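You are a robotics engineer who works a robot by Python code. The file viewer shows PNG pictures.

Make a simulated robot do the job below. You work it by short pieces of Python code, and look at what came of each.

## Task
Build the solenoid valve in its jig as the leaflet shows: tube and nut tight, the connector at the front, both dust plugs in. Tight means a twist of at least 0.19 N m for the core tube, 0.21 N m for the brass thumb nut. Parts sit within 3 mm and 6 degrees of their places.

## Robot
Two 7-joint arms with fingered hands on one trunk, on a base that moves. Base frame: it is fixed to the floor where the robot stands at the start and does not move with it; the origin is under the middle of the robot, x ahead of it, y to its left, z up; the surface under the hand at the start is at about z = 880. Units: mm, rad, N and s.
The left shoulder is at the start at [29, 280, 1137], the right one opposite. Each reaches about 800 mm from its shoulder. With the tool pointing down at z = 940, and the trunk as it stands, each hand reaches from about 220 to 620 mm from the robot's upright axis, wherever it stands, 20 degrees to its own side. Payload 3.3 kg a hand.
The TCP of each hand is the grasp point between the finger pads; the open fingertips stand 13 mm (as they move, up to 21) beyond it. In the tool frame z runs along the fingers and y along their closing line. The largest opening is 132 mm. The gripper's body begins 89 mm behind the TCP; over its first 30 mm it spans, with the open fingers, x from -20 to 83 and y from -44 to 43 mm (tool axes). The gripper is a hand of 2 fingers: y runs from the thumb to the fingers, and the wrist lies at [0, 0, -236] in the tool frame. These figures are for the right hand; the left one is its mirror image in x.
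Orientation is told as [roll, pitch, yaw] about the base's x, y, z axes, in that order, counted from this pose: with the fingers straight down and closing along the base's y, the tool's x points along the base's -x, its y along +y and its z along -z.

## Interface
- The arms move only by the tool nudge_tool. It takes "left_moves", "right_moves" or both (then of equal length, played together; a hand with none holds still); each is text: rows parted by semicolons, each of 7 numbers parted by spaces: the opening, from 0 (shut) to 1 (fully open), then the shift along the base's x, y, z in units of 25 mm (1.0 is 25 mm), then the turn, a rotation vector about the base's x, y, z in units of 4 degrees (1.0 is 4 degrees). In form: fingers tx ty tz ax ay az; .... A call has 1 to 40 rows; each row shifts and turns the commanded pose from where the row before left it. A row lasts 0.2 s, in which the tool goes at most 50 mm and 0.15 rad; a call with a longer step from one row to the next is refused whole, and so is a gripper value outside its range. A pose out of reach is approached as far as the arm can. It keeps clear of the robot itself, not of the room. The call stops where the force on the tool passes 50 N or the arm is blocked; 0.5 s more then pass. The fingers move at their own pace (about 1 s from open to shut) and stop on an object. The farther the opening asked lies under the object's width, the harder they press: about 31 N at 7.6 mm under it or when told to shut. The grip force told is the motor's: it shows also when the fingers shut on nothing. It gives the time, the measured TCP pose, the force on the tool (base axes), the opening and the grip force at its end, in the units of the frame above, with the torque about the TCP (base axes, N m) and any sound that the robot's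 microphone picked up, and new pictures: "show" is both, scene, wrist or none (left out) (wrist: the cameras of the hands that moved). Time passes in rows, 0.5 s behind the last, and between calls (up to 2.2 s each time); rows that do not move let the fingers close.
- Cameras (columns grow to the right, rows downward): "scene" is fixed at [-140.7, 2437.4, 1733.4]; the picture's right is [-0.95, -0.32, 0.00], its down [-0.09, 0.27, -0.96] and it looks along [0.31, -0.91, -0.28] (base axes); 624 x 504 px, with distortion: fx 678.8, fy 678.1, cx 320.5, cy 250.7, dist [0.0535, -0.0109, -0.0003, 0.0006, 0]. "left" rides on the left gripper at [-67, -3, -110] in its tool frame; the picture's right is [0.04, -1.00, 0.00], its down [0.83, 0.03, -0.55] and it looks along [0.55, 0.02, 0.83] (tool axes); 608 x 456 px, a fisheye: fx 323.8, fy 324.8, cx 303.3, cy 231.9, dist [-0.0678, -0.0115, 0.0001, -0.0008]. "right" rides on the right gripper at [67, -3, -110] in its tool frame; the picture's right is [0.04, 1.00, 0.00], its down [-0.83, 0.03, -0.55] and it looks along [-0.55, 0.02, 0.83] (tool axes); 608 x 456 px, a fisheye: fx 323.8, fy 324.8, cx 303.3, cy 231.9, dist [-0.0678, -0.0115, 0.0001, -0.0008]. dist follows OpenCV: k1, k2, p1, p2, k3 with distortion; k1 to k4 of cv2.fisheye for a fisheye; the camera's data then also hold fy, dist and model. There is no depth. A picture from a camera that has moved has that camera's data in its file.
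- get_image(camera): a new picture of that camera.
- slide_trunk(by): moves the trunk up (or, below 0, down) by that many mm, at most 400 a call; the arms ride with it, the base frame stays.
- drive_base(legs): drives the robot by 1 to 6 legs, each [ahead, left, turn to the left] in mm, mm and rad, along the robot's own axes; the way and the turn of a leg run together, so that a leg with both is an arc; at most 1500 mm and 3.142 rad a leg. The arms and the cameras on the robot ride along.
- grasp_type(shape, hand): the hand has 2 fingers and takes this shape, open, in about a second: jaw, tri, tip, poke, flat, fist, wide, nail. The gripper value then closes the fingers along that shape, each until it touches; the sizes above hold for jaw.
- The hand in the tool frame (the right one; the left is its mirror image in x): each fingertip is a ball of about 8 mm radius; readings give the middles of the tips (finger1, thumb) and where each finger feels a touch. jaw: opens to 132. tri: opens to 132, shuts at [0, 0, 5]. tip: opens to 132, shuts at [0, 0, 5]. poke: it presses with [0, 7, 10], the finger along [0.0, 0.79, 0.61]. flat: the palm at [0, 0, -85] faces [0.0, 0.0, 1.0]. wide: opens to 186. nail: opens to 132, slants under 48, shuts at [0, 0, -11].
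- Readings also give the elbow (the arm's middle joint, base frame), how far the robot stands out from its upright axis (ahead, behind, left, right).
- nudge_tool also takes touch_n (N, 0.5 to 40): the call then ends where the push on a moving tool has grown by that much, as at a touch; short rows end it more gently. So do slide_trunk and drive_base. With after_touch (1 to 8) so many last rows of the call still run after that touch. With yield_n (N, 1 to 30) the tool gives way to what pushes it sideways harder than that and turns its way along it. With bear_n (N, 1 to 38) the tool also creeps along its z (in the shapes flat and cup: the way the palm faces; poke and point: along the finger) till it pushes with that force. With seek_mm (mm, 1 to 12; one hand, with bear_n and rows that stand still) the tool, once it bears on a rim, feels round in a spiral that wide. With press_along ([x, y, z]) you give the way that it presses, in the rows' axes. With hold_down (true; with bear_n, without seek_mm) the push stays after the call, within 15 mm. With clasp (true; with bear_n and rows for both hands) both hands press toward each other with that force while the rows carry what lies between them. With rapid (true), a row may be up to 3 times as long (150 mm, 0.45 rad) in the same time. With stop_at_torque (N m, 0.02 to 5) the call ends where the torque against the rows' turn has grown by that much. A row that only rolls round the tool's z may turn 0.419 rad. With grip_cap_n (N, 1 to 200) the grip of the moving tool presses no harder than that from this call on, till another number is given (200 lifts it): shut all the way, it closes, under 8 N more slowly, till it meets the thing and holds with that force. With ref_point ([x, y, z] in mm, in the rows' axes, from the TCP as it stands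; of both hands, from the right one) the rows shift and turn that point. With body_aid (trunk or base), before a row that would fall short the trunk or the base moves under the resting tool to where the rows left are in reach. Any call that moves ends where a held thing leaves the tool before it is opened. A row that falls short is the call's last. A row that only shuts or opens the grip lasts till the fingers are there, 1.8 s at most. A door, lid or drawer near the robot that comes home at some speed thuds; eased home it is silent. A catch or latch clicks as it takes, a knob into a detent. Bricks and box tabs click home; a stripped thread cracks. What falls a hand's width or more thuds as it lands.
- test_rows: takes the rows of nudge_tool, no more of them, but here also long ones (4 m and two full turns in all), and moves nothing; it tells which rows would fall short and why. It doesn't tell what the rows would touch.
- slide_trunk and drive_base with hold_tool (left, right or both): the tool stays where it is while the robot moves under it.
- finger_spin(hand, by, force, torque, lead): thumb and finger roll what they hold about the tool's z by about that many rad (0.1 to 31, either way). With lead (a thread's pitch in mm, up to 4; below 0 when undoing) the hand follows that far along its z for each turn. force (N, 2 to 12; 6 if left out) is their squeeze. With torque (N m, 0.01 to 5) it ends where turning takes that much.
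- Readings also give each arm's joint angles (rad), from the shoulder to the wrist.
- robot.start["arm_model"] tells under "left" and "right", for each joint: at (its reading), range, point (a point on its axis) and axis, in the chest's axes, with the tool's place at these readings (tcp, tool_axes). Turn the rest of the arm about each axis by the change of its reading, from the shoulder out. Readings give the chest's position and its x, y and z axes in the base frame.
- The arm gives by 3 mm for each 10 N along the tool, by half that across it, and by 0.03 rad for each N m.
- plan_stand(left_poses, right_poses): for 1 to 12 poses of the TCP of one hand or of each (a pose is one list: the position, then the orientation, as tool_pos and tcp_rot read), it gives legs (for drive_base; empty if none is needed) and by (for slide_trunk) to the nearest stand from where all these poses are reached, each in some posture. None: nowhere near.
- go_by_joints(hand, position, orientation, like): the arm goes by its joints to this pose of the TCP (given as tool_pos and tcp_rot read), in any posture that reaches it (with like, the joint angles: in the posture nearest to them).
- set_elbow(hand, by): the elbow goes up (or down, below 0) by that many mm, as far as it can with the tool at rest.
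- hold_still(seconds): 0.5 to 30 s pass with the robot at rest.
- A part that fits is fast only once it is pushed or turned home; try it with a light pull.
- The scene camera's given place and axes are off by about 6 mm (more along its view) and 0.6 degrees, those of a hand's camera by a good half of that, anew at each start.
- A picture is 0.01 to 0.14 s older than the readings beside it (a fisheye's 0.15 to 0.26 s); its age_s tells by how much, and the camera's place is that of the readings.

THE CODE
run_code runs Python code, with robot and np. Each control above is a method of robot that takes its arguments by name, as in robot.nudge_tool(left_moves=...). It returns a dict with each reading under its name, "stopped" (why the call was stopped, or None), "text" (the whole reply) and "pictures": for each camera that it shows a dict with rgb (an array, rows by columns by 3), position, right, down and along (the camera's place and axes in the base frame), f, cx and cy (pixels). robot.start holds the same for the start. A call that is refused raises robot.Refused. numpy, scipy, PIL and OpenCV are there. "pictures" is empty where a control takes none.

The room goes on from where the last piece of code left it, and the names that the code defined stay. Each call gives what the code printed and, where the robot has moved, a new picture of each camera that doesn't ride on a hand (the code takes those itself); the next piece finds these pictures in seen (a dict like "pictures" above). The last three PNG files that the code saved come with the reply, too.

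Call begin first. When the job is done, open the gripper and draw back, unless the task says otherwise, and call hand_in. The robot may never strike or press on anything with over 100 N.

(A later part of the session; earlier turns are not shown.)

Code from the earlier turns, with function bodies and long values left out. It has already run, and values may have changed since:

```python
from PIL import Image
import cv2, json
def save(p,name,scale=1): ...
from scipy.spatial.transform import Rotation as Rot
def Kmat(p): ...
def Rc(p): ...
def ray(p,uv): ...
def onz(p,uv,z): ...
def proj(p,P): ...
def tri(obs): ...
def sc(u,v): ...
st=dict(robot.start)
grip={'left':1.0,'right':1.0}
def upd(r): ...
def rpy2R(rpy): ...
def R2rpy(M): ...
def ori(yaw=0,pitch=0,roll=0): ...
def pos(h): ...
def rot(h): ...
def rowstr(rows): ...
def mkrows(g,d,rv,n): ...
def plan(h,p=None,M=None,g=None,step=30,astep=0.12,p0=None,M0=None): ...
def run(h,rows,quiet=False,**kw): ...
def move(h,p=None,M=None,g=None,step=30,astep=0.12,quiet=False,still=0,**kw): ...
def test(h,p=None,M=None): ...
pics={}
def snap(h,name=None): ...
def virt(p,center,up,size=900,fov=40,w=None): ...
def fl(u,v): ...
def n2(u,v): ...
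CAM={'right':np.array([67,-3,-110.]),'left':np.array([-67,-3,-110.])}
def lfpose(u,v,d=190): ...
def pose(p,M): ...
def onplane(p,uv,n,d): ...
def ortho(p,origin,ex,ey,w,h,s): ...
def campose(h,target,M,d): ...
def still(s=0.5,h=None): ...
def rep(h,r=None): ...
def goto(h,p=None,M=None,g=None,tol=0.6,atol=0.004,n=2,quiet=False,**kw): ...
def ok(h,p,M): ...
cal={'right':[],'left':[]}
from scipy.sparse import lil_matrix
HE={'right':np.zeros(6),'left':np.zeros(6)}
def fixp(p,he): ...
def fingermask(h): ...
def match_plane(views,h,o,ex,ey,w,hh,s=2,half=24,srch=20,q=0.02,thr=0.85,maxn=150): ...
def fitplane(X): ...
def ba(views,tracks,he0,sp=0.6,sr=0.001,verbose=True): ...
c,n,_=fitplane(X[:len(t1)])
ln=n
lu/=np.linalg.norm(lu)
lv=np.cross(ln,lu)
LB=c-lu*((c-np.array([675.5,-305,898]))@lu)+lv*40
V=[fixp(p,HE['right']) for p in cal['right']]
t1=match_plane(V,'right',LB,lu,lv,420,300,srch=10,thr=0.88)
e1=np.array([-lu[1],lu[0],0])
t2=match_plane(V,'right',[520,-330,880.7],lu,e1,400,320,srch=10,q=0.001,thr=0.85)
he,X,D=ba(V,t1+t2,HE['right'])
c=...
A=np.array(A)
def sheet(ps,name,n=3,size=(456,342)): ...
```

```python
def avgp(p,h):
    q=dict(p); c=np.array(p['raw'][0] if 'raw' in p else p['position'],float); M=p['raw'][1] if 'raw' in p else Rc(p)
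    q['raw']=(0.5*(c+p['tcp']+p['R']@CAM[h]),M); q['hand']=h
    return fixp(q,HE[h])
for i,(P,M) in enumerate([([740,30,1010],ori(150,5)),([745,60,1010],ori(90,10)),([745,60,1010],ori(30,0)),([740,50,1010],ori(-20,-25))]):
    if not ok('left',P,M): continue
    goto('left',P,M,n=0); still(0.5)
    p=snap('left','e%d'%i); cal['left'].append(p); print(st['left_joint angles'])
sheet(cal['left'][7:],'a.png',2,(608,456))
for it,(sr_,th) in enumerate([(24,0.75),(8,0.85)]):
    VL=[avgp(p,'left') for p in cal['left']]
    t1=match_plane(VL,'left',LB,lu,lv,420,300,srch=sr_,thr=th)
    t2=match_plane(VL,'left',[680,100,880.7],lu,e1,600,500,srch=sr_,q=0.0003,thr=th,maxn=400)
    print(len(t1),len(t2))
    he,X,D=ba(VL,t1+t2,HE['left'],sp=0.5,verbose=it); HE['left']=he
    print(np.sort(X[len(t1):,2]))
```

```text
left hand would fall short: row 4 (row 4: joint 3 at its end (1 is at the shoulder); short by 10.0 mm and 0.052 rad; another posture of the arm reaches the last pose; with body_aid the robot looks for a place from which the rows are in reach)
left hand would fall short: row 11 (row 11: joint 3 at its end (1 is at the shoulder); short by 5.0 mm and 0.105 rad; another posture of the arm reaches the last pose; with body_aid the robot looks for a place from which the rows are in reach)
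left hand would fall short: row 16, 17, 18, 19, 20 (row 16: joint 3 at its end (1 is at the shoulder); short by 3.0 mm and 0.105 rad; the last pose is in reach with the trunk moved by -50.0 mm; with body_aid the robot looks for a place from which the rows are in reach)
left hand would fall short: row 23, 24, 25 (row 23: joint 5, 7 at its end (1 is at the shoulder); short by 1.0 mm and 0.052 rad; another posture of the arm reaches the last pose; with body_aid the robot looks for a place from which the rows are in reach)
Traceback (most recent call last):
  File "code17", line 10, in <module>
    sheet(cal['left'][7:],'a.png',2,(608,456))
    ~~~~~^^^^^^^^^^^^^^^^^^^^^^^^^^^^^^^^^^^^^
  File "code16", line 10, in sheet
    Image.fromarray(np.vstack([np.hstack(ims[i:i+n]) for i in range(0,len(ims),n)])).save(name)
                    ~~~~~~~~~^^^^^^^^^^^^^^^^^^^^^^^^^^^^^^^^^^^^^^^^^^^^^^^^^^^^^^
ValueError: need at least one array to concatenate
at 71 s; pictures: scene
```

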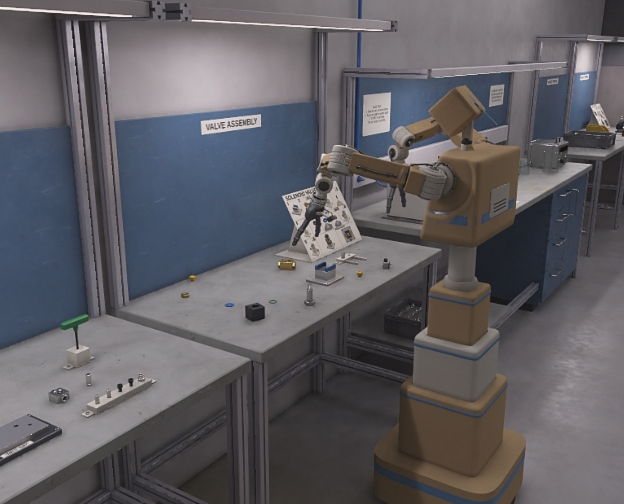

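```python
for it,(sr_,th) in enumerate([(24,0.75),(8,0.85)]):
    VL=[avgp(p,'left') for p in cal['left']]
    t1=match_plane(VL,'left',LB,lu,lv,420,300,srch=sr_,thr=th)
    t2=match_plane(VL,'left',[680,100,880.7],lu,e1,600,500,srch=sr_,q=0.0003,thr=th,maxn=400)
    print(len(t1),len(t2))
    he,X,D=ba(VL,t1+t2,HE['left'],sp=0.5,verbose=it); HE['left']=he
    print(np.sort(X[len(t1):,2]))
AM=robot.start['arm_model']
def fk(h,q,allp=False):
    m=AM[h]; Rm=np.eye(3); t=np.zeros(3); pts=[];ax=[]
    for i in range(7):
        a=np.array(m['axis'][i],float); a/=np.linalg.norm(a); p=np.array(m['point'][i],float)
        pts.append(Rm@p+t); ax.append(Rm@a)
        Ri=Rot.from_rotvec(a*(q[i]-m['at'][i])).as_matrix(); t=Rm@(p-Ri@p)+t; Rm=Rm@Ri
    P=Rm@np.array(m['tcp'])+t; M=Rm@np.array(m['tool_axes']).T
    return (P,M,np.array(pts),np.array(ax)) if allp else (P,M)
def chest(): return np.array(st['chest position']),np.array(st['chest axes']).T
for h in ['left','right']:
    c,C=chest(); P,M=fk(h,st[h+'_joint angles']); print(c+C@P,pos(h),np.degrees(R2rpy(C@M)))
print(fk('left',[0,0,0,0,0,0,0],True))
```

```text
3 343
n 1335 median px 0.16167625748753303 he [-0.43  0.02 -0.08] [ 2.16 -0.99  8.  ] sd [0.03 0.07 0.1 ] [0.23 0.73 1.05]
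[856.01 876.55 877.23 877.25 877.82 877.89 877.95 878.36 878.37 878.56 878.71 878.74 878.74 878.74 878.79 878.85 878.89 878.98 878.99 879.02 879.11 879.12
 879.13 879.21 879.22 879.27 879.37 879.38 879.41 879.42 879.42 879.44 879.46 879.48 879.49 879.5  879.59 879.64 879.64 879.67 879.68 879.68 879.69 879.7
 879.7  879.75 879.76 879.8  879.82 879.84 879.86 879.88 879.89 879.94 880.   880.01 880.03 880.04 880.05 880.06 880.08 880.09 880.1  880.11 880.11 880.14
 880.14 880.16 880.17 880.19 880.19 880.19 880.2  880.24 880.24 880.25 880.25 880.27 880.28 880.28 880.28 880.3  880.31 880.31 880.31 880.32 880.32 880.33
 880.33 880.34 880.34 880.34 880.35 880.36 880.36 880.38 880.38 880.38 880.39 880.4  880.4  880.42 880.42 880.42 880.46 880.46 880.48 880.48 880.49 880.52
 880.53 880.54 880.55 880.55 880.55 880.56 880.56 880.57 880.58 880.59 880.59 880.59 880.6  880.6  880.6  880.62 880.62 880.63 880.65 880.66 880.68 880.71
 880.72 880.72 880.72 880.74 880.76 880.77 880.82 880.82 880.83 880.86 880.86 880.88 880.89 880.9  880.9  880.91 880.93 880.93 880.93 880.94 880.95 880.95
 880.97 880.97 880.99 881.01 881.02 881.03 881.05 881.05 881.08 881.09 881.11 881.13 881.15 881.19 881.22 881.23 881.24 881.29 881.33 881.35 881.38 881.43
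 881.48 881.49 881.57 881.59 881.6  881.65 881.66 881.67 881.7  881.8  881.96 882.   882.11 882.12 882.12 882.12 882.13 882.18 882.25 882.26 882.28 882.29
 882.35 882.42 882.55 882.58 882.59 882.76 882.77 882.77 882.78 882.9  882.96 883.07 883.31 883.33 883.45 883.58 883.63 883.76 884.21 884.25 884.27 884.37
 884.39 884.47 884.52 884.52 884.65 884.74 884.79 884.87 884.93 884.98 885.16 885.35 885.63 886.3  886.51 886.59 886.98 887.   887.09 887.15 887.21 887.26
 887.71 887.81 887.86 887.94 888.   888.07 888.09 888.68 888.99 889.31 889.33 889.47 889.56 889.88 889.96 890.18 890.25 890.28 890.37 890.43 890.46 890.49
 890.6  890.69 890.74 890.95 891.09 891.09 891.18 891.6  891.72 891.82 892.26 892.51 893.04 893.2  893.47 893.6  893.85 893.89 894.55 894.65 895.02 895.19
 895.62 896.18 896.3  897.11 897.37 897.56 897.57 897.63 898.67 898.86 899.29 899.38 899.48 900.69 901.2  901.59 902.76 904.01 904.42 904.96 908.23 909.83
 910.54 910.67 911.52 912.01 912.32 912.52 912.74 912.87 913.26 913.36 913.38 913.66 914.36 917.21 917.77 918.84 922.94 924.51 925.21 925.33 926.18 926.3
 927.54 927.54 928.11 928.44 928.61 929.05 929.37 931.43 933.21 934.3  934.73 934.79 939.87]
7 194
n 759 median px 0.11630561597411085 he [-0.46 -0.02 -0.04] [ 2.27 -1.03  8.11] sd [0.03 0.07 0.1 ] [0.23 0.78 1.07]
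0 122 [ 0.01 -0.03 -0.01] [-0.18  0.    0.11] [ -67.27   -2.91 -110.43]
1 174 [ 0.06 -0.07  0.03] [ 0.19  0.11 -0.34] [ -67.     -3.62 -110.69]
2 105 [0.02 0.12 0.06] [-0.31 -0.12  0.02] [ -67.06   -2.67 -110.85]
3 117 [-0.02  0.   -0.01] [ 0.53  0.36 -0.39] [ -66.31   -2.67 -109.97]
4 80 [-0.01 -0.06 -0.08] [-0.21 -0.35 -0.09] [ -67.01   -2.84 -109.78]
5 85 [-0.02  0.04  0.1 ] [-0.    0.48 -0.21] [ -67.45   -2.17 -110.09]
6 76 [-0.04 -0.02 -0.08] [-0.02 -0.48  0.89] [ -66.53   -2.81 -110.22]
[871.33 874.04 876.89 878.71 878.72 879.34 879.66 879.9  880.11 880.19 880.19 880.21 880.33 880.38 880.39 880.41 880.45 880.49 880.5  880.51 880.54 880.57
 880.59 880.6  880.61 880.63 880.67 880.68 880.71 880.73 880.76 880.77 880.8  880.81 880.82 880.83 880.83 880.85 880.85 880.88 880.89 880.89 880.96 880.96
 880.97 880.98 880.99 881.   881.01 881.03 881.06 881.09 881.1  881.11 881.11 881.12 881.12 881.14 881.14 881.17 881.18 881.23 881.25 881.26 881.27 881.29
 881.29 881.3  881.35 881.36 881.37 881.37 881.4  881.42 881.42 881.44 881.46 881.47 881.47 881.47 881.48 881.5  881.51 881.61 881.63 881.64 881.74 881.78
 881.78 881.82 881.86 881.86 881.87 882.16 882.28 882.36 882.41 882.42 882.43 882.45 882.48 882.55 882.56 882.56 882.57 882.61 882.65 882.71 882.71 882.73
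 882.74 882.77 882.8  882.89 882.97 882.99 883.13 883.14 883.16 883.2  883.24 883.46 883.47 883.48 883.52 883.61 883.62 883.99 884.18 884.22 884.33 884.33
 884.38 884.49 884.53 884.65 884.76 884.82 884.87 884.89 884.91 884.92 884.94 885.07 885.2  885.22 885.23 885.26 885.42 885.85 885.92 885.97 886.18 886.27
 887.12 887.67 887.89 888.09 888.11 888.51 888.76 888.85 888.93 889.   889.47 889.76 889.81 889.92 890.01 890.07 890.15 890.32 890.57 890.58 890.61 890.64
 890.75 890.81 890.89 890.99 891.04 891.07 891.11 891.14 891.21 892.16 892.24 892.37 892.38 893.11 893.48 895.58 896.81 900.12]
[ 693.44   79.75 1042.01] [ 697.9   78.7 1038.7] [ -0.25  19.83 165.01]
[ 446.23 -380.73 1082.79] [ 450.7 -381.2 1080.8] [  0.36   0.07 -14.65]
(array([  18.95,  279.99, -795.45]), array([[-0.,  1.,  0.],
       [ 1.,  0.,  0.],
       [ 0.,  0., -1.]]), array([[  16.  ,  213.5 ,    0.9 ],
       [  16.02,  279.6 ,    0.88],
       [  16.38,  279.58,  -86.44],
       [  45.44,  279.68, -290.12],
       [  17.76,  279.8 , -488.24],
       [  18.03,  279.8 , -559.06],
       [  18.3 ,  279.86, -614.02]]), array([[ 0., -1., -0.],
       [ 1.,  0.,  0.],
       [-0., -0.,  1.],
       [ 0., -1., -0.],
       [ 1.,  0.,  0.],
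       [ 0., -1., -0.],
       [-0., -0.,  1.]]))
at 71 s; pictures: none, as the robot has not moved
```

```python
from PIL import ImageDraw
def snap(h,name=None):
    p=robot.get_image(camera=h)['pictures'][h]
    if h!='scene':
        p['tcp']=pos(h); p['R']=rot(h); p=avgp(p,h)
    if name: pics[name]=p
    return p
TH=np.radians(-14.6); ea=np.array([np.cos(TH),np.sin(TH),0]); eb=np.array([-np.sin(TH),np.cos(TH),0]); ez=np.array([0,0,1.])
def T(a,b,z): return ea*a+eb*b+ez*z
def toT(P): P=np.array(P); return np.stack([P@ea,P@eb,P@ez],-1)
def topv(p,a,b,z,size=80,s=6,tick=10,gain=None):
    "top view in table frame: up = +a (away), left = +b"
    im=ortho(p,T(a,b,z),-eb,ea,size,size,s)
    if gain: im=(255*(im/255.)**gain).astype(np.uint8)
    im=Image.fromarray(im); d=ImageDraw.Draw(im,'RGBA'); n=size*s
    for v in range(int(np.ceil((a-size/2)/tick))*tick,int(a+size/2)+1,tick):
        y=n/2-(v-a)*s; d.line([(0,y),(n,y)],fill=(255,0,0,45)); d.text((2,y-11),str(v),fill=(255,0,0,255))
    for v in range(int(np.ceil((b-size/2)/tick))*tick,int(b+size/2)+1,tick):
        x=n/2-(v-b)*s; d.line([(x,0),(x,n)],fill=(255,0,0,45)); d.text((x+2,2),str(v),fill=(255,0,0,255))
    return np.array(im)
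def grid(ims,name,n=2):
    ims=list(ims)
    while len(ims)%n: ims.append(ims[0]*0)
    Image.fromarray(np.vstack([np.hstack(ims[i:i+n]) for i in range(0,len(ims),n)])).save(name)
VL=[fixp(p,HE['left']+D[i]) for i,p in enumerate(VL)]
Ds=VL
print(toT([620,85,940]))
grid([topv(VL[i],580,238,940,90,6) for i in (0,1,2,3,4,5)],'a.png',3)
```

```text
[578.55 238.54 940.  ]
at 71 s; pictures: a.png
```

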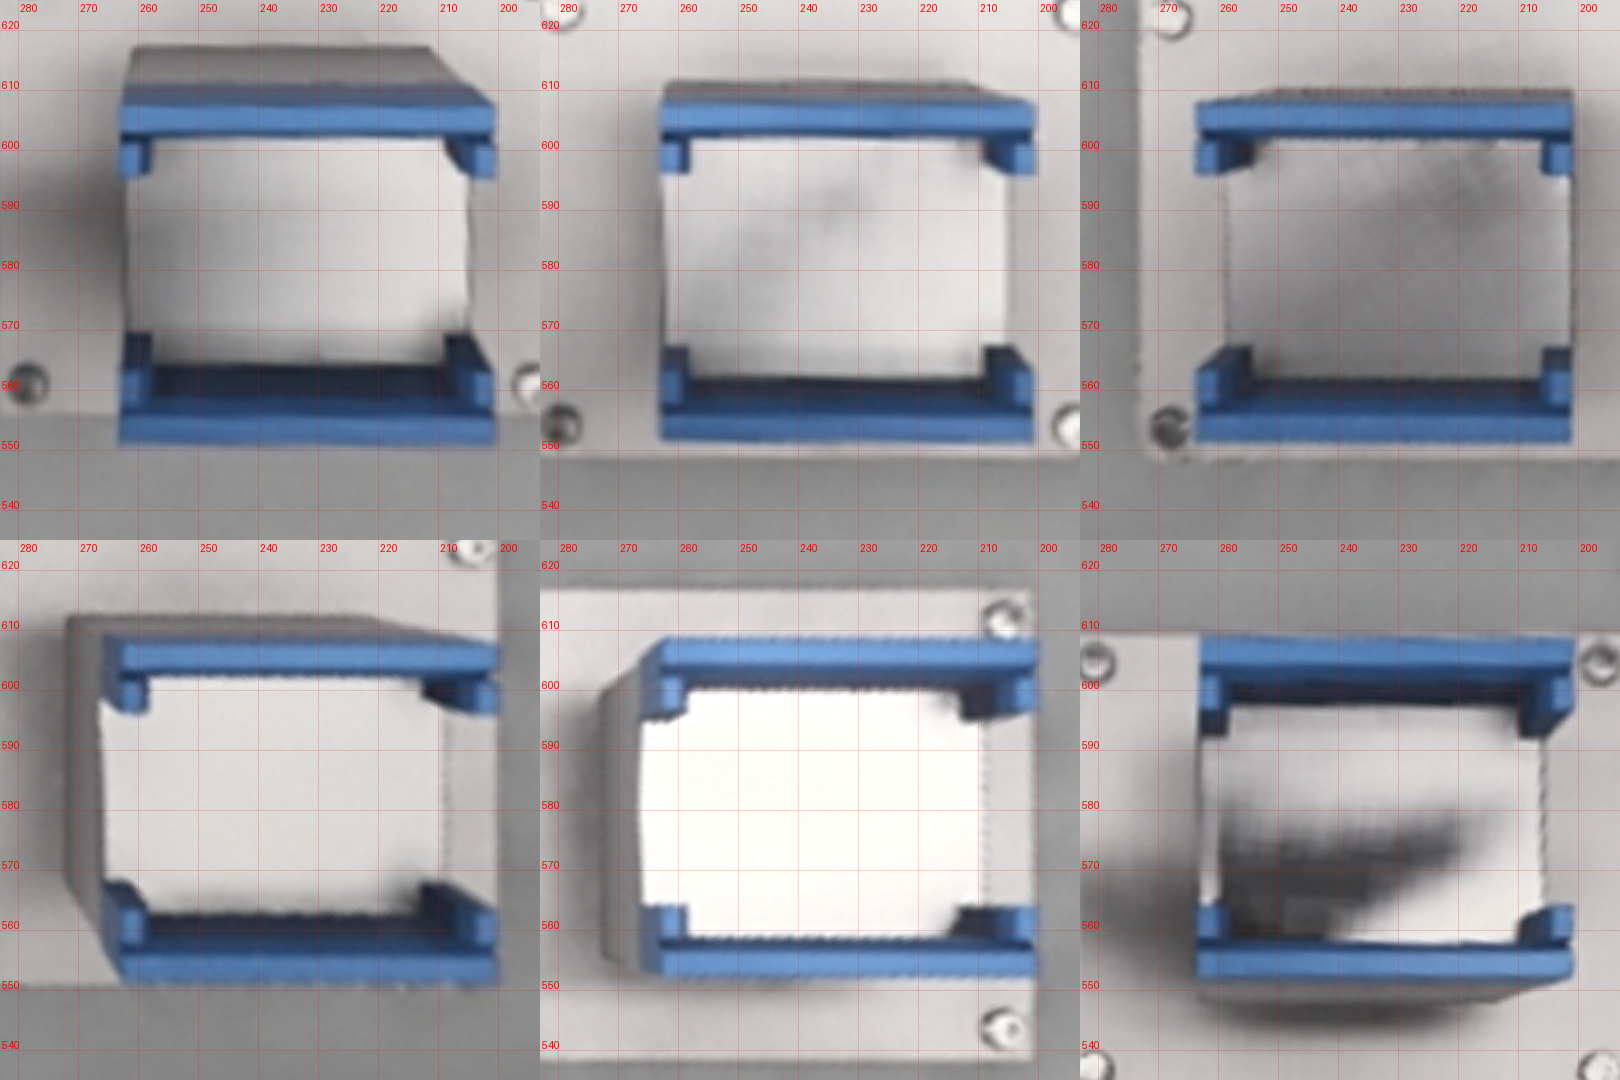

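```python
print(toT([790,-5,910]))
grid([topv(VL[i],765,195,915,100,5) for i in (1,3,4,5,6)]+[topv(fixp(pics['c2'],HE['right']),765,195,915,100,5)],'a.png',3)
v=virt(VL[6],T(765,195,900),ez,700,25); v2=virt(VL[3],T(765,195,900),ez,700,25)
grid([v['rgb'],v2['rgb']],'b.png')
```

```text
[765.75 194.3  910.  ]
at 71 s; pictures: a.png, b.png
```

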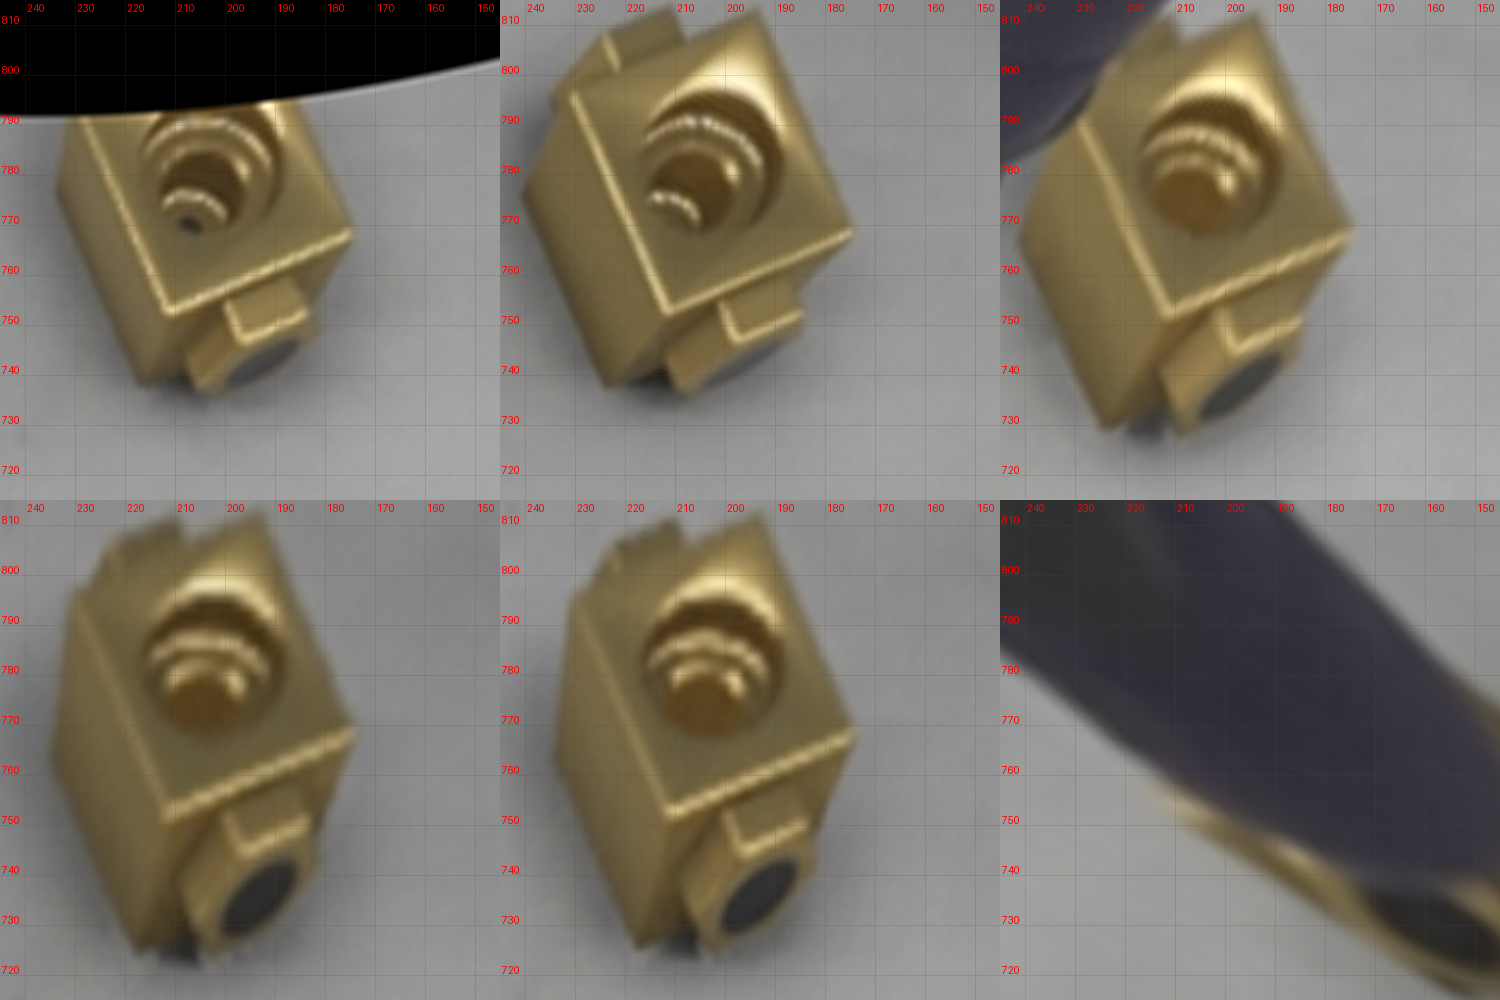

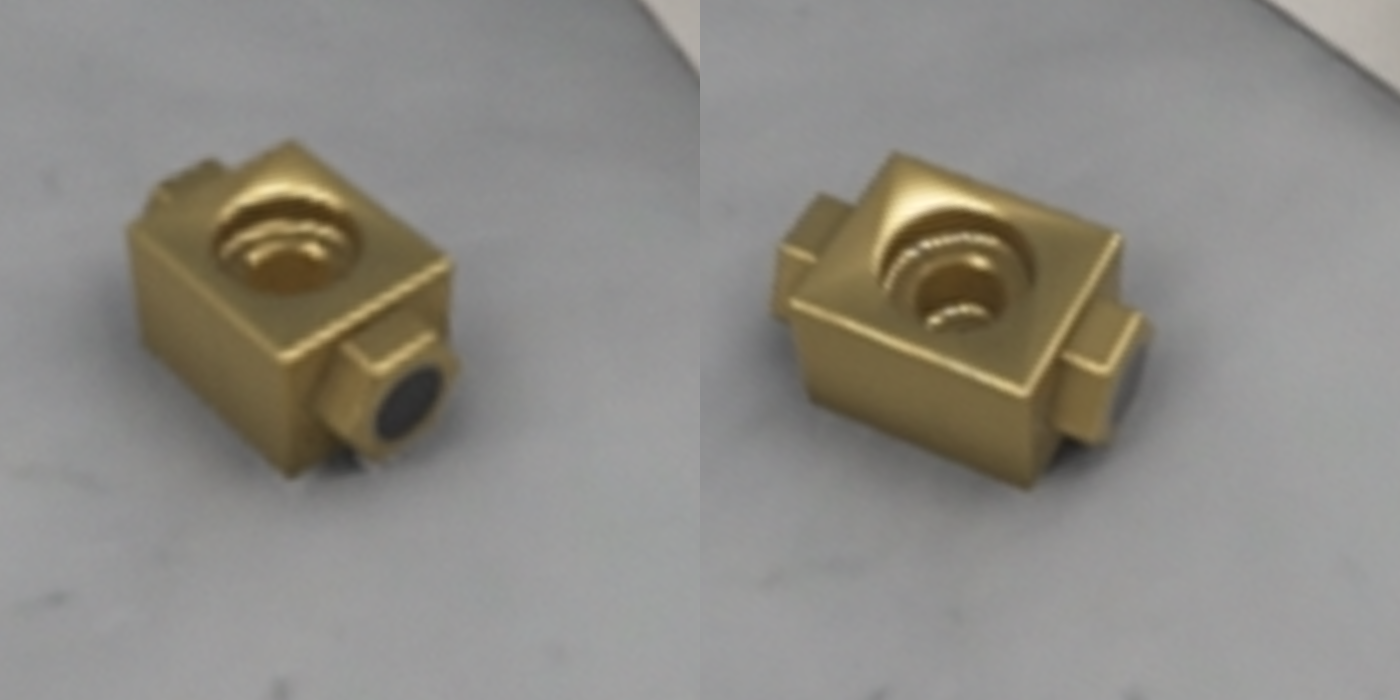

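```python
p=snap('scene')
im=Image.fromarray(p['rgb']).resize((624*3,504*3),Image.LANCZOS); d=ImageDraw.Draw(im)
x,y,hd=st['robot x, y, heading']; Rb=Rot.from_euler('z',hd).as_matrix()
def box(hx,hy,z,col,cx=0):
    P=np.array([[hx+cx,hy,z],[hx+cx,-hy,z],[-hx+cx,-hy,z],[-hx+cx,hy,z],[hx+cx,hy,z]])@Rb.T+[x,y,0]
    uv=proj(p,P)*3+1; d.line([tuple(q) for q in uv],fill=col)
box(105,105,930,'red');box(135,135,740,'red');box(165,165,560,'red');box(280,280,220,'red')
uv=proj(p,[T(378,-400,881),T(378,890,881),T(378,890,800),T(378,-400,800)])*3+1; d.line([tuple(q) for q in uv],fill='yellow')
im.crop((700,500,1750,1512)).save('a.png')
grid([topv(VL[0],400,250,881,300,2,20),topv(VL[3],400,100,881,300,2,20)],'b.png')
```

```text
at 71 s; pictures: a.png, b.png
```

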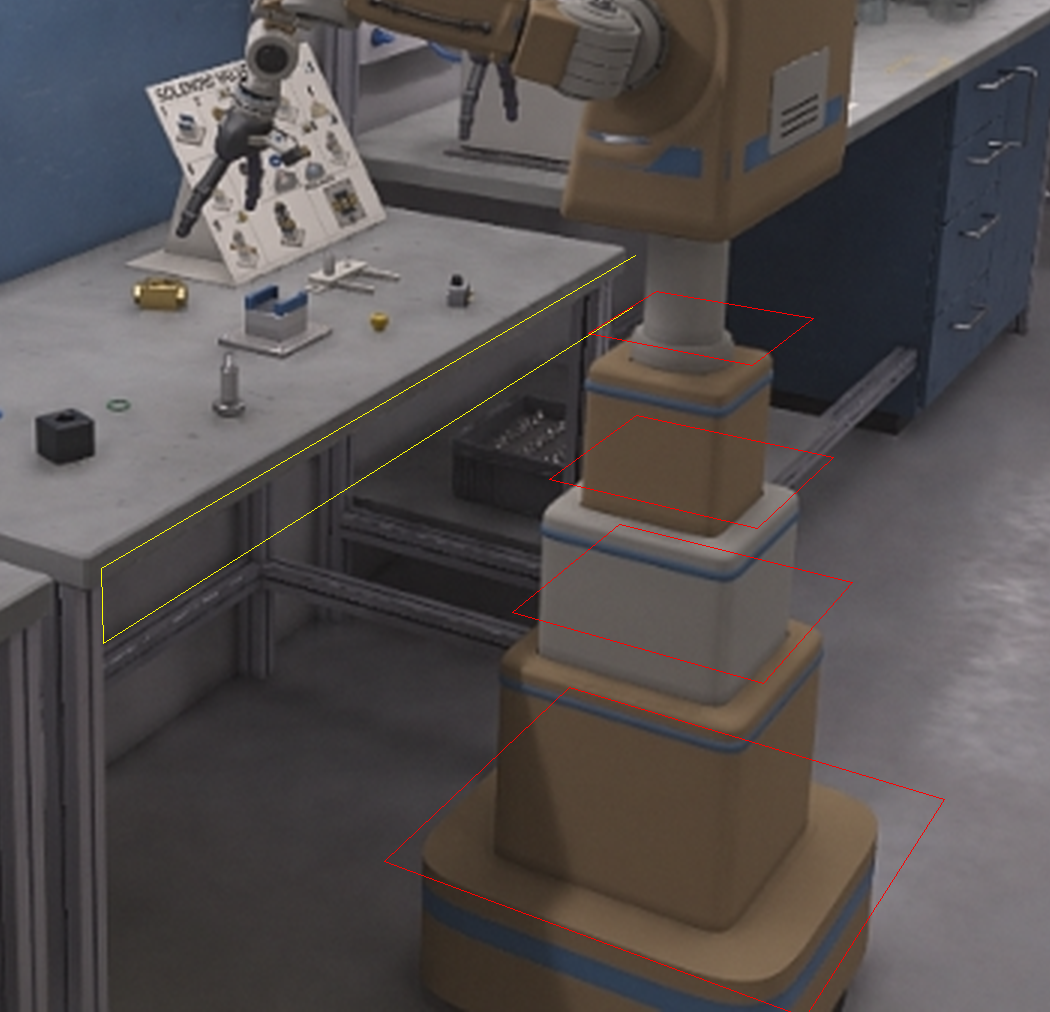

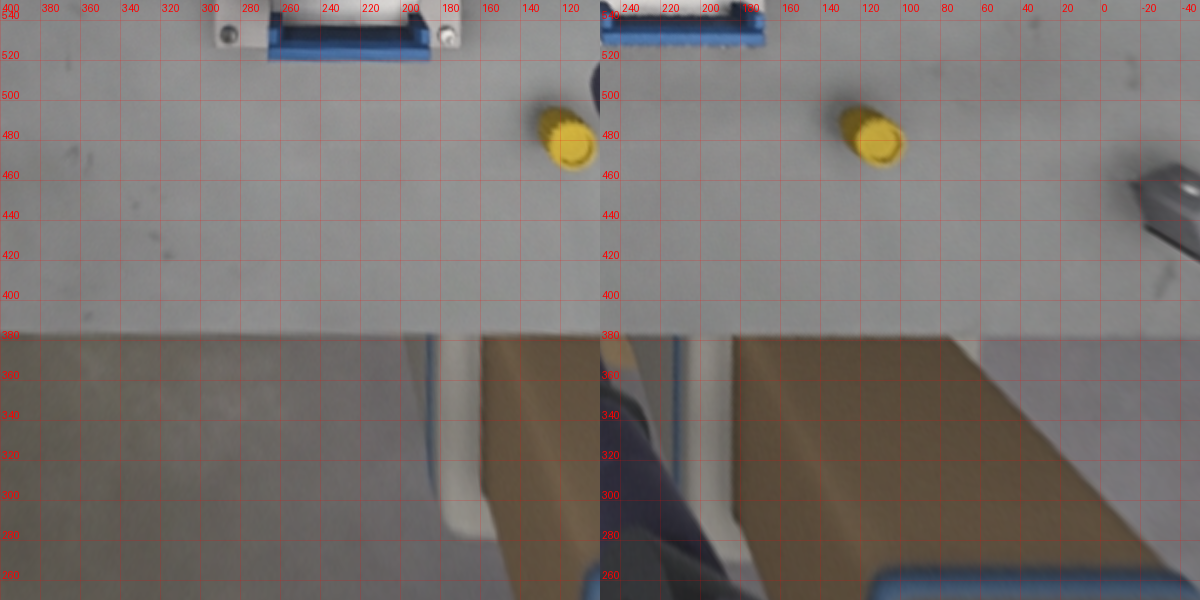

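```python
def oT(psi=0,pitch=0,roll=0): return ori(psi+np.degrees(TH),pitch,roll)
def rep(h,r=None):
    mf=r.get(h+'_mean force') if r is not None else None
    e=np.degrees(st[h+'_tcp_rot']); e[2]=(e[2]-np.degrees(TH)+90)%360-90
    s='%s t=%.1f abz=%s rpψ=%s F=%s%s T=%s w=%.1f gf=%.1f'%(h[0],st['time'],toT(pos(h)),e,np.round(toT(st[h+'_ft_force']),1),' mF=%s'%toT(mf) if mf else '',toT(st[h+'_wrist_torque']),st[h+'_gripper_width'],st[h+'_gripper_force'])
    if r is not None:
        if r.get('stopped'): s+=' STOP: '+str(r['stopped'])
        known=set(robot.start.keys())
        ex={k:v for k,v in r.items() if k not in known and 'mean force' not in k and 'joints allow' not in k}
        if ex: s+=' '+str(ex)
    print(s)
def setg(h,g,n=1,quiet=True,**kw): return run(h,[[g,0,0,0,0,0,0]]*n,quiet,**kw)
goto('left',T(560,200,1040),oT(0),n=0)
goto('right',T(520,-130,1060),oT(90,-45),n=0)
tipsmap={}; ims=[]
for shape in ['jaw','tip','nail']:
    upd(robot.grasp_type(shape=shape,hand='left')); grip['left']=1.0
    for g in [0.6,0.45,0.35,0.3,0.25,0.2,0.15,0.1,0.05,0.0]:
        setg('left',g,3); print(shape,g,st['left_gripper_width'],st['left_fingertips']); tipsmap[shape,g]=(st['left_gripper_width'],st['left_fingertips'])
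        if g in(0.3,0.15,0.0):
            p=snap('right'); pl=snap('left','tips_%s_%g'%(shape,g)); ims.append(virt(p,pos('left')+[0,0,35],ez,450,32)['rgb'])
grid(ims,'a.png',3)
```

```text
l t=77.0 abz=[ 562.15  199.96 1040.5 ] rpψ=[0.29 0.52 0.22] F=[ 0.4  0.1 -0.1] mF=[-0.22 -0.03  0.16] T=[-0.01 -0.01  0.01] w=132.2 gf=0.0
r t=80.5 abz=[ 520.77 -130.34 1060.4 ] rpψ=[ -0.17 -45.21  89.94] F=[-0.8 -0.4  0.7] mF=[0.05 0.56 0.39] T=[ 0.   -0.01 -0.02] w=131.9 gf=0.0
jaw 0.6 80.2 [[0.5, 46.9, 4.4], [0.1, -48.1, 4.9]]
jaw 0.45 58.9 [[0.0, 36.6, 5.1], [0.0, -38.0, 5.5]]
jaw 0.35 45.9 [[-0.5, 31.9, 5.4], [-0.4, -32.1, 4.6]]
jaw 0.3 38.6 [[0.2, 27.2, 5.2], [0.6, -27.7, 4.2]]
jaw 0.25 32.1 [[0.2, 24.2, 4.9], [-0.2, -25.5, 4.9]]
jaw 0.2 24.7 [[-0.6, 20.6, 5.3], [0.0, -21.2, 4.4]]
jaw 0.15 17.6 [[-0.5, 16.9, 5.4], [-0.1, -17.5, 4.8]]
jaw 0.1 13.6 [[-0.1, 15.0, 5.3], [0.0, -15.0, 4.7]]
jaw 0.05 7.9 [[0.1, 11.0, 5.2], [0.3, -12.0, 4.3]]
jaw 0.0 0.1 [[0.4, 5.4, 3.9], [-0.1, -4.9, 2.5]]
tip 0.6 77.4 [[-0.1, 47.1, 5.1], [0.6, -47.7, 5.1]]
tip 0.45 58.5 [[-0.8, 36.8, 5.0], [0.4, -38.3, 4.2]]
tip 0.35 45.3 [[-0.8, 31.2, 4.7], [0.2, -30.6, 4.5]]
tip 0.3 38.1 [[-0.1, 27.2, 5.6], [0.1, -27.8, 4.5]]
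tip 0.25 32.8 [[0.4, 24.4, 5.1], [0.7, -23.8, 5.1]]
tip 0.2 26.7 [[-0.6, 20.7, 4.5], [-0.1, -21.0, 3.7]]
tip 0.15 20.7 [[0.0, 16.5, 4.9], [0.3, -18.0, 4.3]]
tip 0.1 14.4 [[0.6, 14.3, 4.8], [-0.4, -15.1, 5.0]]
tip 0.05 7.0 [[0.0, 10.4, 5.7], [-0.2, -11.3, 4.2]]
tip 0.0 0.0 [[-0.3, 5.6, 4.1], [-0.6, -3.8, 3.2]]
nail 0.6 79.0 [[-0.1, 46.9, 6.5], [0.6, -48.7, 4.2]]
nail 0.45 58.0 [[0.4, 37.0, -2.9], [-0.4, -38.4, -3.3]]
nail 0.35 48.0 [[-0.7, 30.5, -11.1], [-0.3, -32.2, -11.6]]
nail 0.3 37.4 [[0.8, 27.1, -9.9], [-0.3, -27.7, -10.5]]
nail 0.25 30.9 [[-0.2, 24.6, -11.1], [0.3, -24.7, -11.0]]
nail 0.2 24.1 [[0.2, 21.6, -11.3], [-0.7, -21.0, -10.6]]
nail 0.15 18.2 [[-0.3, 17.3, -11.9], [-0.7, -17.9, -11.2]]
nail 0.1 11.5 [[0.0, 13.5, -10.6], [-0.3, -14.9, -12.3]]
nail 0.05 5.2 [[0.2, 9.9, -11.1], [0.0, -11.6, -11.9]]
nail 0.0 0.3 [[-0.4, 5.4, -12.5], [0.1, -5.2, -12.4]]
at 119 s; pictures: scene, a.png
```

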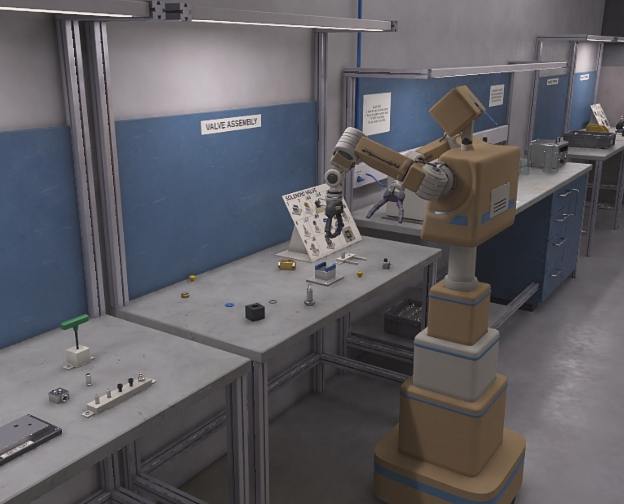

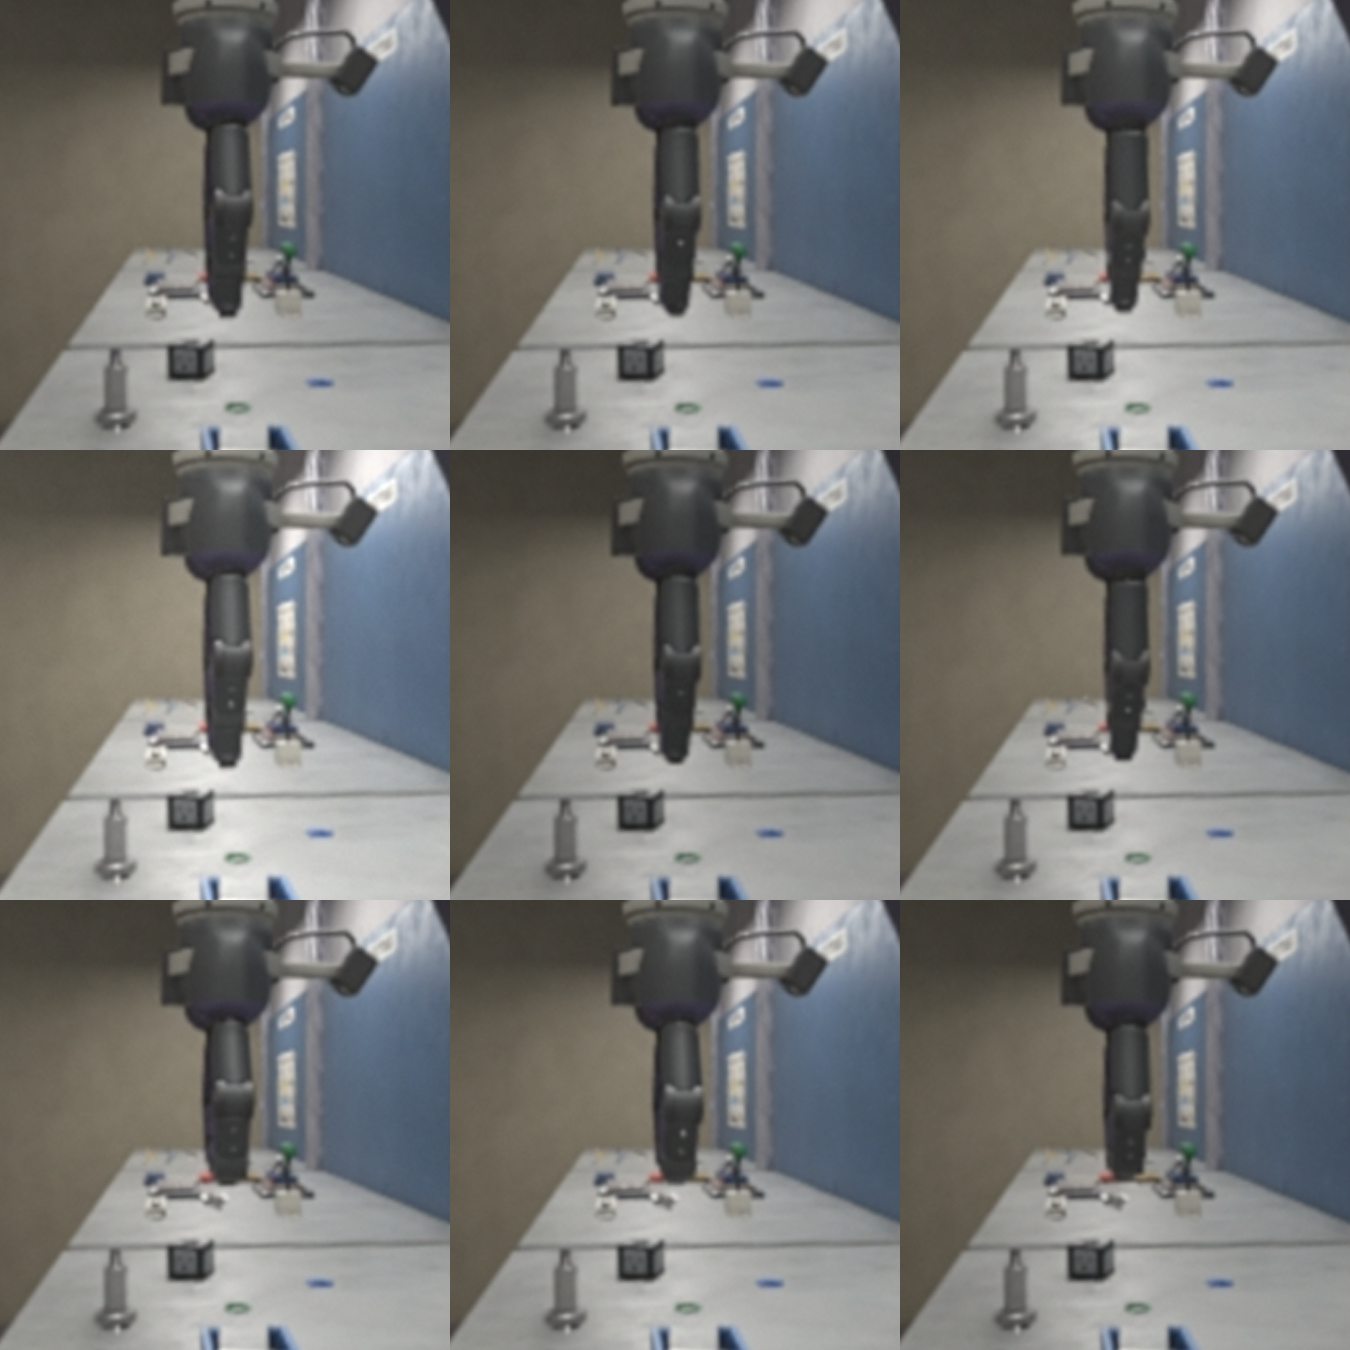

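```python
def toolcam(p):
    "picture re-expressed in the tool frame (fixed mount)"
    q=dict(p); q.pop('raw',None); c,M=MOUNT[p['hand']]; q['position']=c; q['right'],q['down'],q['along']=M.T; return q
MOUNT={}
for h in ['left','right']:
    ps=[avgp(p,h) for p in cal[h]]
    Mm=Rot.from_matrix([p['R'].T@Rc(p) for p in ps]).mean().as_matrix()
    Mraw=Rot.from_matrix([p['R'].T@p['raw'][1] for p in ps]).mean().as_matrix()
    MOUNT[h]=(CAM[h]+Mraw@HE[h][3:],Mm); print(h,MOUNT[h])
def fingerv(p,x=0,zc=-15,w=110,hh=90,s=5):
    q=toolcam(p); im=Image.fromarray(ortho(q,[x,0,zc],[0,1,0],[0,0,-1],w,hh,s)); d=ImageDraw.Draw(im,'RGBA')
    for z in range(-100,100,10):
        y=hh*s/2+(z-zc)*s; d.line([(0,y),(w*s,y)],fill=(255,0,0,60)); d.text((2,y-11),str(z),fill='red')
    for yy in range(-100,100,10):
        xx=w*s/2+yy*s; d.line([(xx,0),(xx,hh*s)],fill=(255,0,0,60)); d.text((xx+2,2),str(yy),fill='red')
    return np.array(im)
grid([fingerv(pics['tips_%s_%g'%(s_,g)]) for s_ in ['jaw','tip','nail'] for g in (0.3,0.15,0.0)],'a.png',3)
```

```text
left (array([ -63.28,   -5.12, -102.67]), array([[ 0.04,  0.83,  0.56],
       [-1.  ,  0.03,  0.02],
       [ 0.  , -0.56,  0.83]]))
right (array([  65.49,   -6.59, -106.16]), array([[ 0.05, -0.83, -0.55],
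       [ 1.  ,  0.04,  0.03],
       [ 0.  , -0.55,  0.83]]))
at 119 s; pictures: a.png
```

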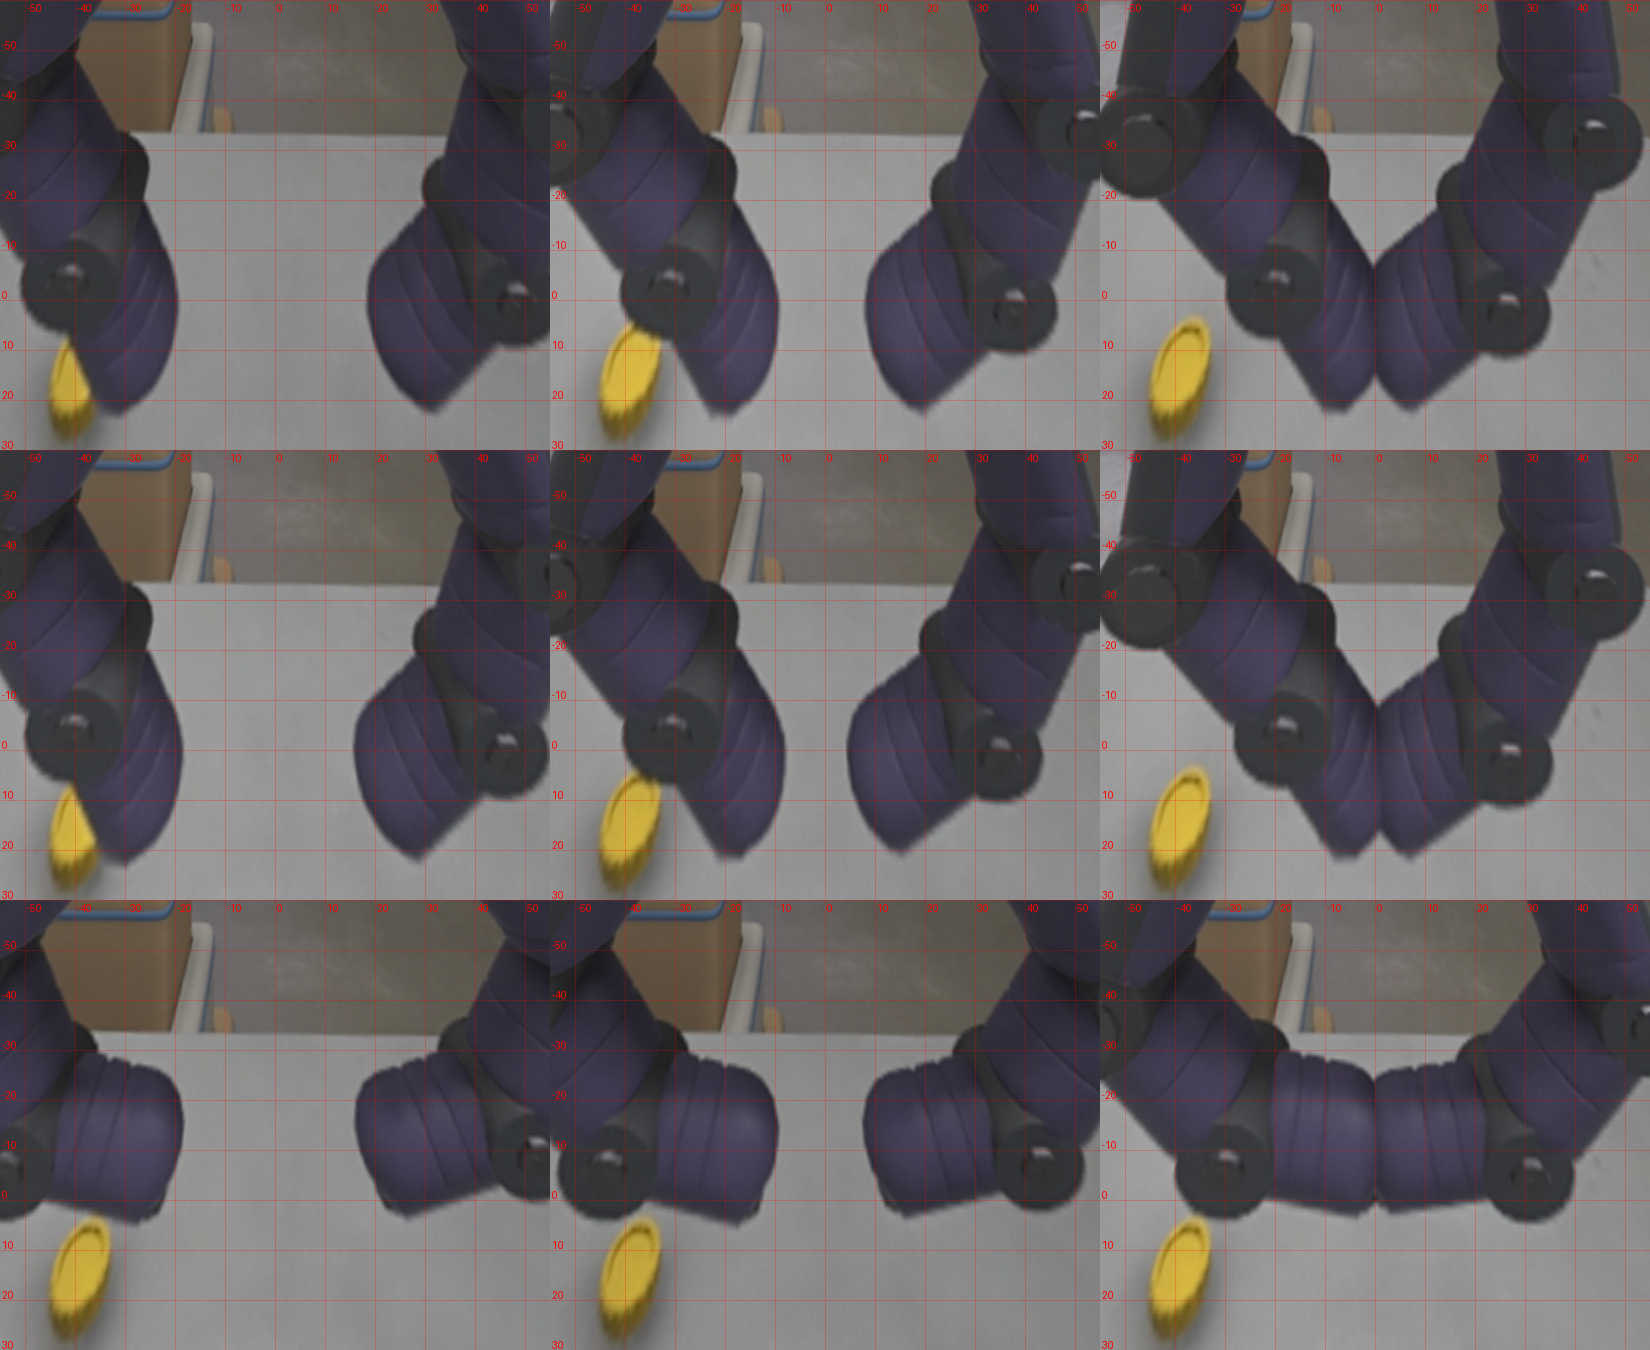

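```python
def baseT():
    x,y,hd=st['robot x, y, heading']; t=toT([x,y,0]); return np.array([t[0],t[1],np.degrees(hd-TH)])
def drive_to(a,b,psi,turn_first=True,**kw):
    x,y,hd=st['robot x, y, heading']; tgt=T(a,b,0)[:2]-[x,y]; h2=np.radians(psi)+TH; dh=h2-hd
    hh=h2 if turn_first else hd
    leg=[float(tgt[0]*np.cos(hh)+tgt[1]*np.sin(hh)),float(-tgt[0]*np.sin(hh)+tgt[1]*np.cos(hh)),0]
    legs=[leg] if np.hypot(*tgt)>2 else []
    if abs(dh)>0.01: legs=([[0,0,float(dh)]]+legs) if turn_first else (legs+[[0,0,float(dh)]])
    r=upd(robot.drive_base(legs=legs,**kw)); print('base',baseT(),r['stopped'],{k:v for k,v in r.items() if k not in robot.start and 'allow' not in k}); return r
upd(robot.grasp_type(shape='jaw',hand='left')); grip['left']=1.0
goto('right',T(440,-300,1080),oT(0),n=0)
goto('left',T(540,300,1060),oT(20),n=0)
drive_to(205,-20,-18)
rep('left');rep('right')
print(ok('left',T(782.8,202.6,990),oT(23.4)),ok('left',T(782.8,202.6,912),oT(23.4)))
```

```text
r t=124.5 abz=[ 442.66 -298.97 1078.9 ] rpψ=[-0.17  0.29  0.56] F=[-1.  -0.2 -0.2] mF=[-0.04 -0.13  0.44] T=[ 0.03 -0.03  0.03] w=131.9 gf=0.1
l t=126.0 abz=[ 539.9   302.04 1059.9 ] rpψ=[-0.23 -0.34 20.16] F=[-0.1  0.1  0.5] mF=[-0.31  0.14  0.35] T=[ 0.    0.   -0.01] w=131.8 gf=0.2
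base [210.9  -22.57 -18.23] None {}
l t=128.7 abz=[ 699.87  135.39 1059.8 ] rpψ=[-0.17 -0.17  2.28] F=[-0.  -1.1 -0.4] T=[-0.    0.01 -0.02] w=131.8 gf=0.1
r t=128.7 abz=[ 424.54 -405.58 1079.  ] rpψ=[ -0.06   0.4  -17.2 ] F=[ 0.7 -0.4 -0.2] T=[-0.    0.01  0.  ] w=131.9 gf=0.0
True True
at 129 s; pictures: scene
```

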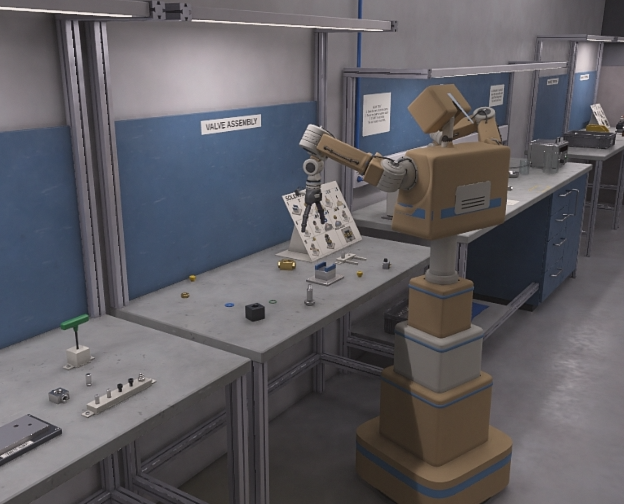

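```python
goto('left',T(782.8,202.6,1000),oT(23.4),g=0.55); p1=snap('left','b1')
goto('left',T(782.8,202.6,955),oT(23.4)); p2=snap('left','b2')
grid([topv(p,783,203,915,90,7) for p in (p1,p2)],'a.png'); save(p2,'b.png',2)
```

```text
l t=131.7 abz=[784.13 202.29 999.5 ] rpψ=[-0.34  0.06 23.6 ] F=[ 0.6 -0.   0.5] mF=[-0.26 -0.15 -0.01] T=[ 0.   -0.01 -0.02] w=72.7 gf=0.1
l t=134.1 abz=[783.13 202.54 955.2 ] rpψ=[ 0.11  0.11 23.54] F=[0.1 0.4 0.1] mF=[-0.18 -0.49 -0.45] T=[ 0.01 -0.01  0.01] w=72.7 gf=0.0
at 134 s; pictures: scene, a.png, b.png
```

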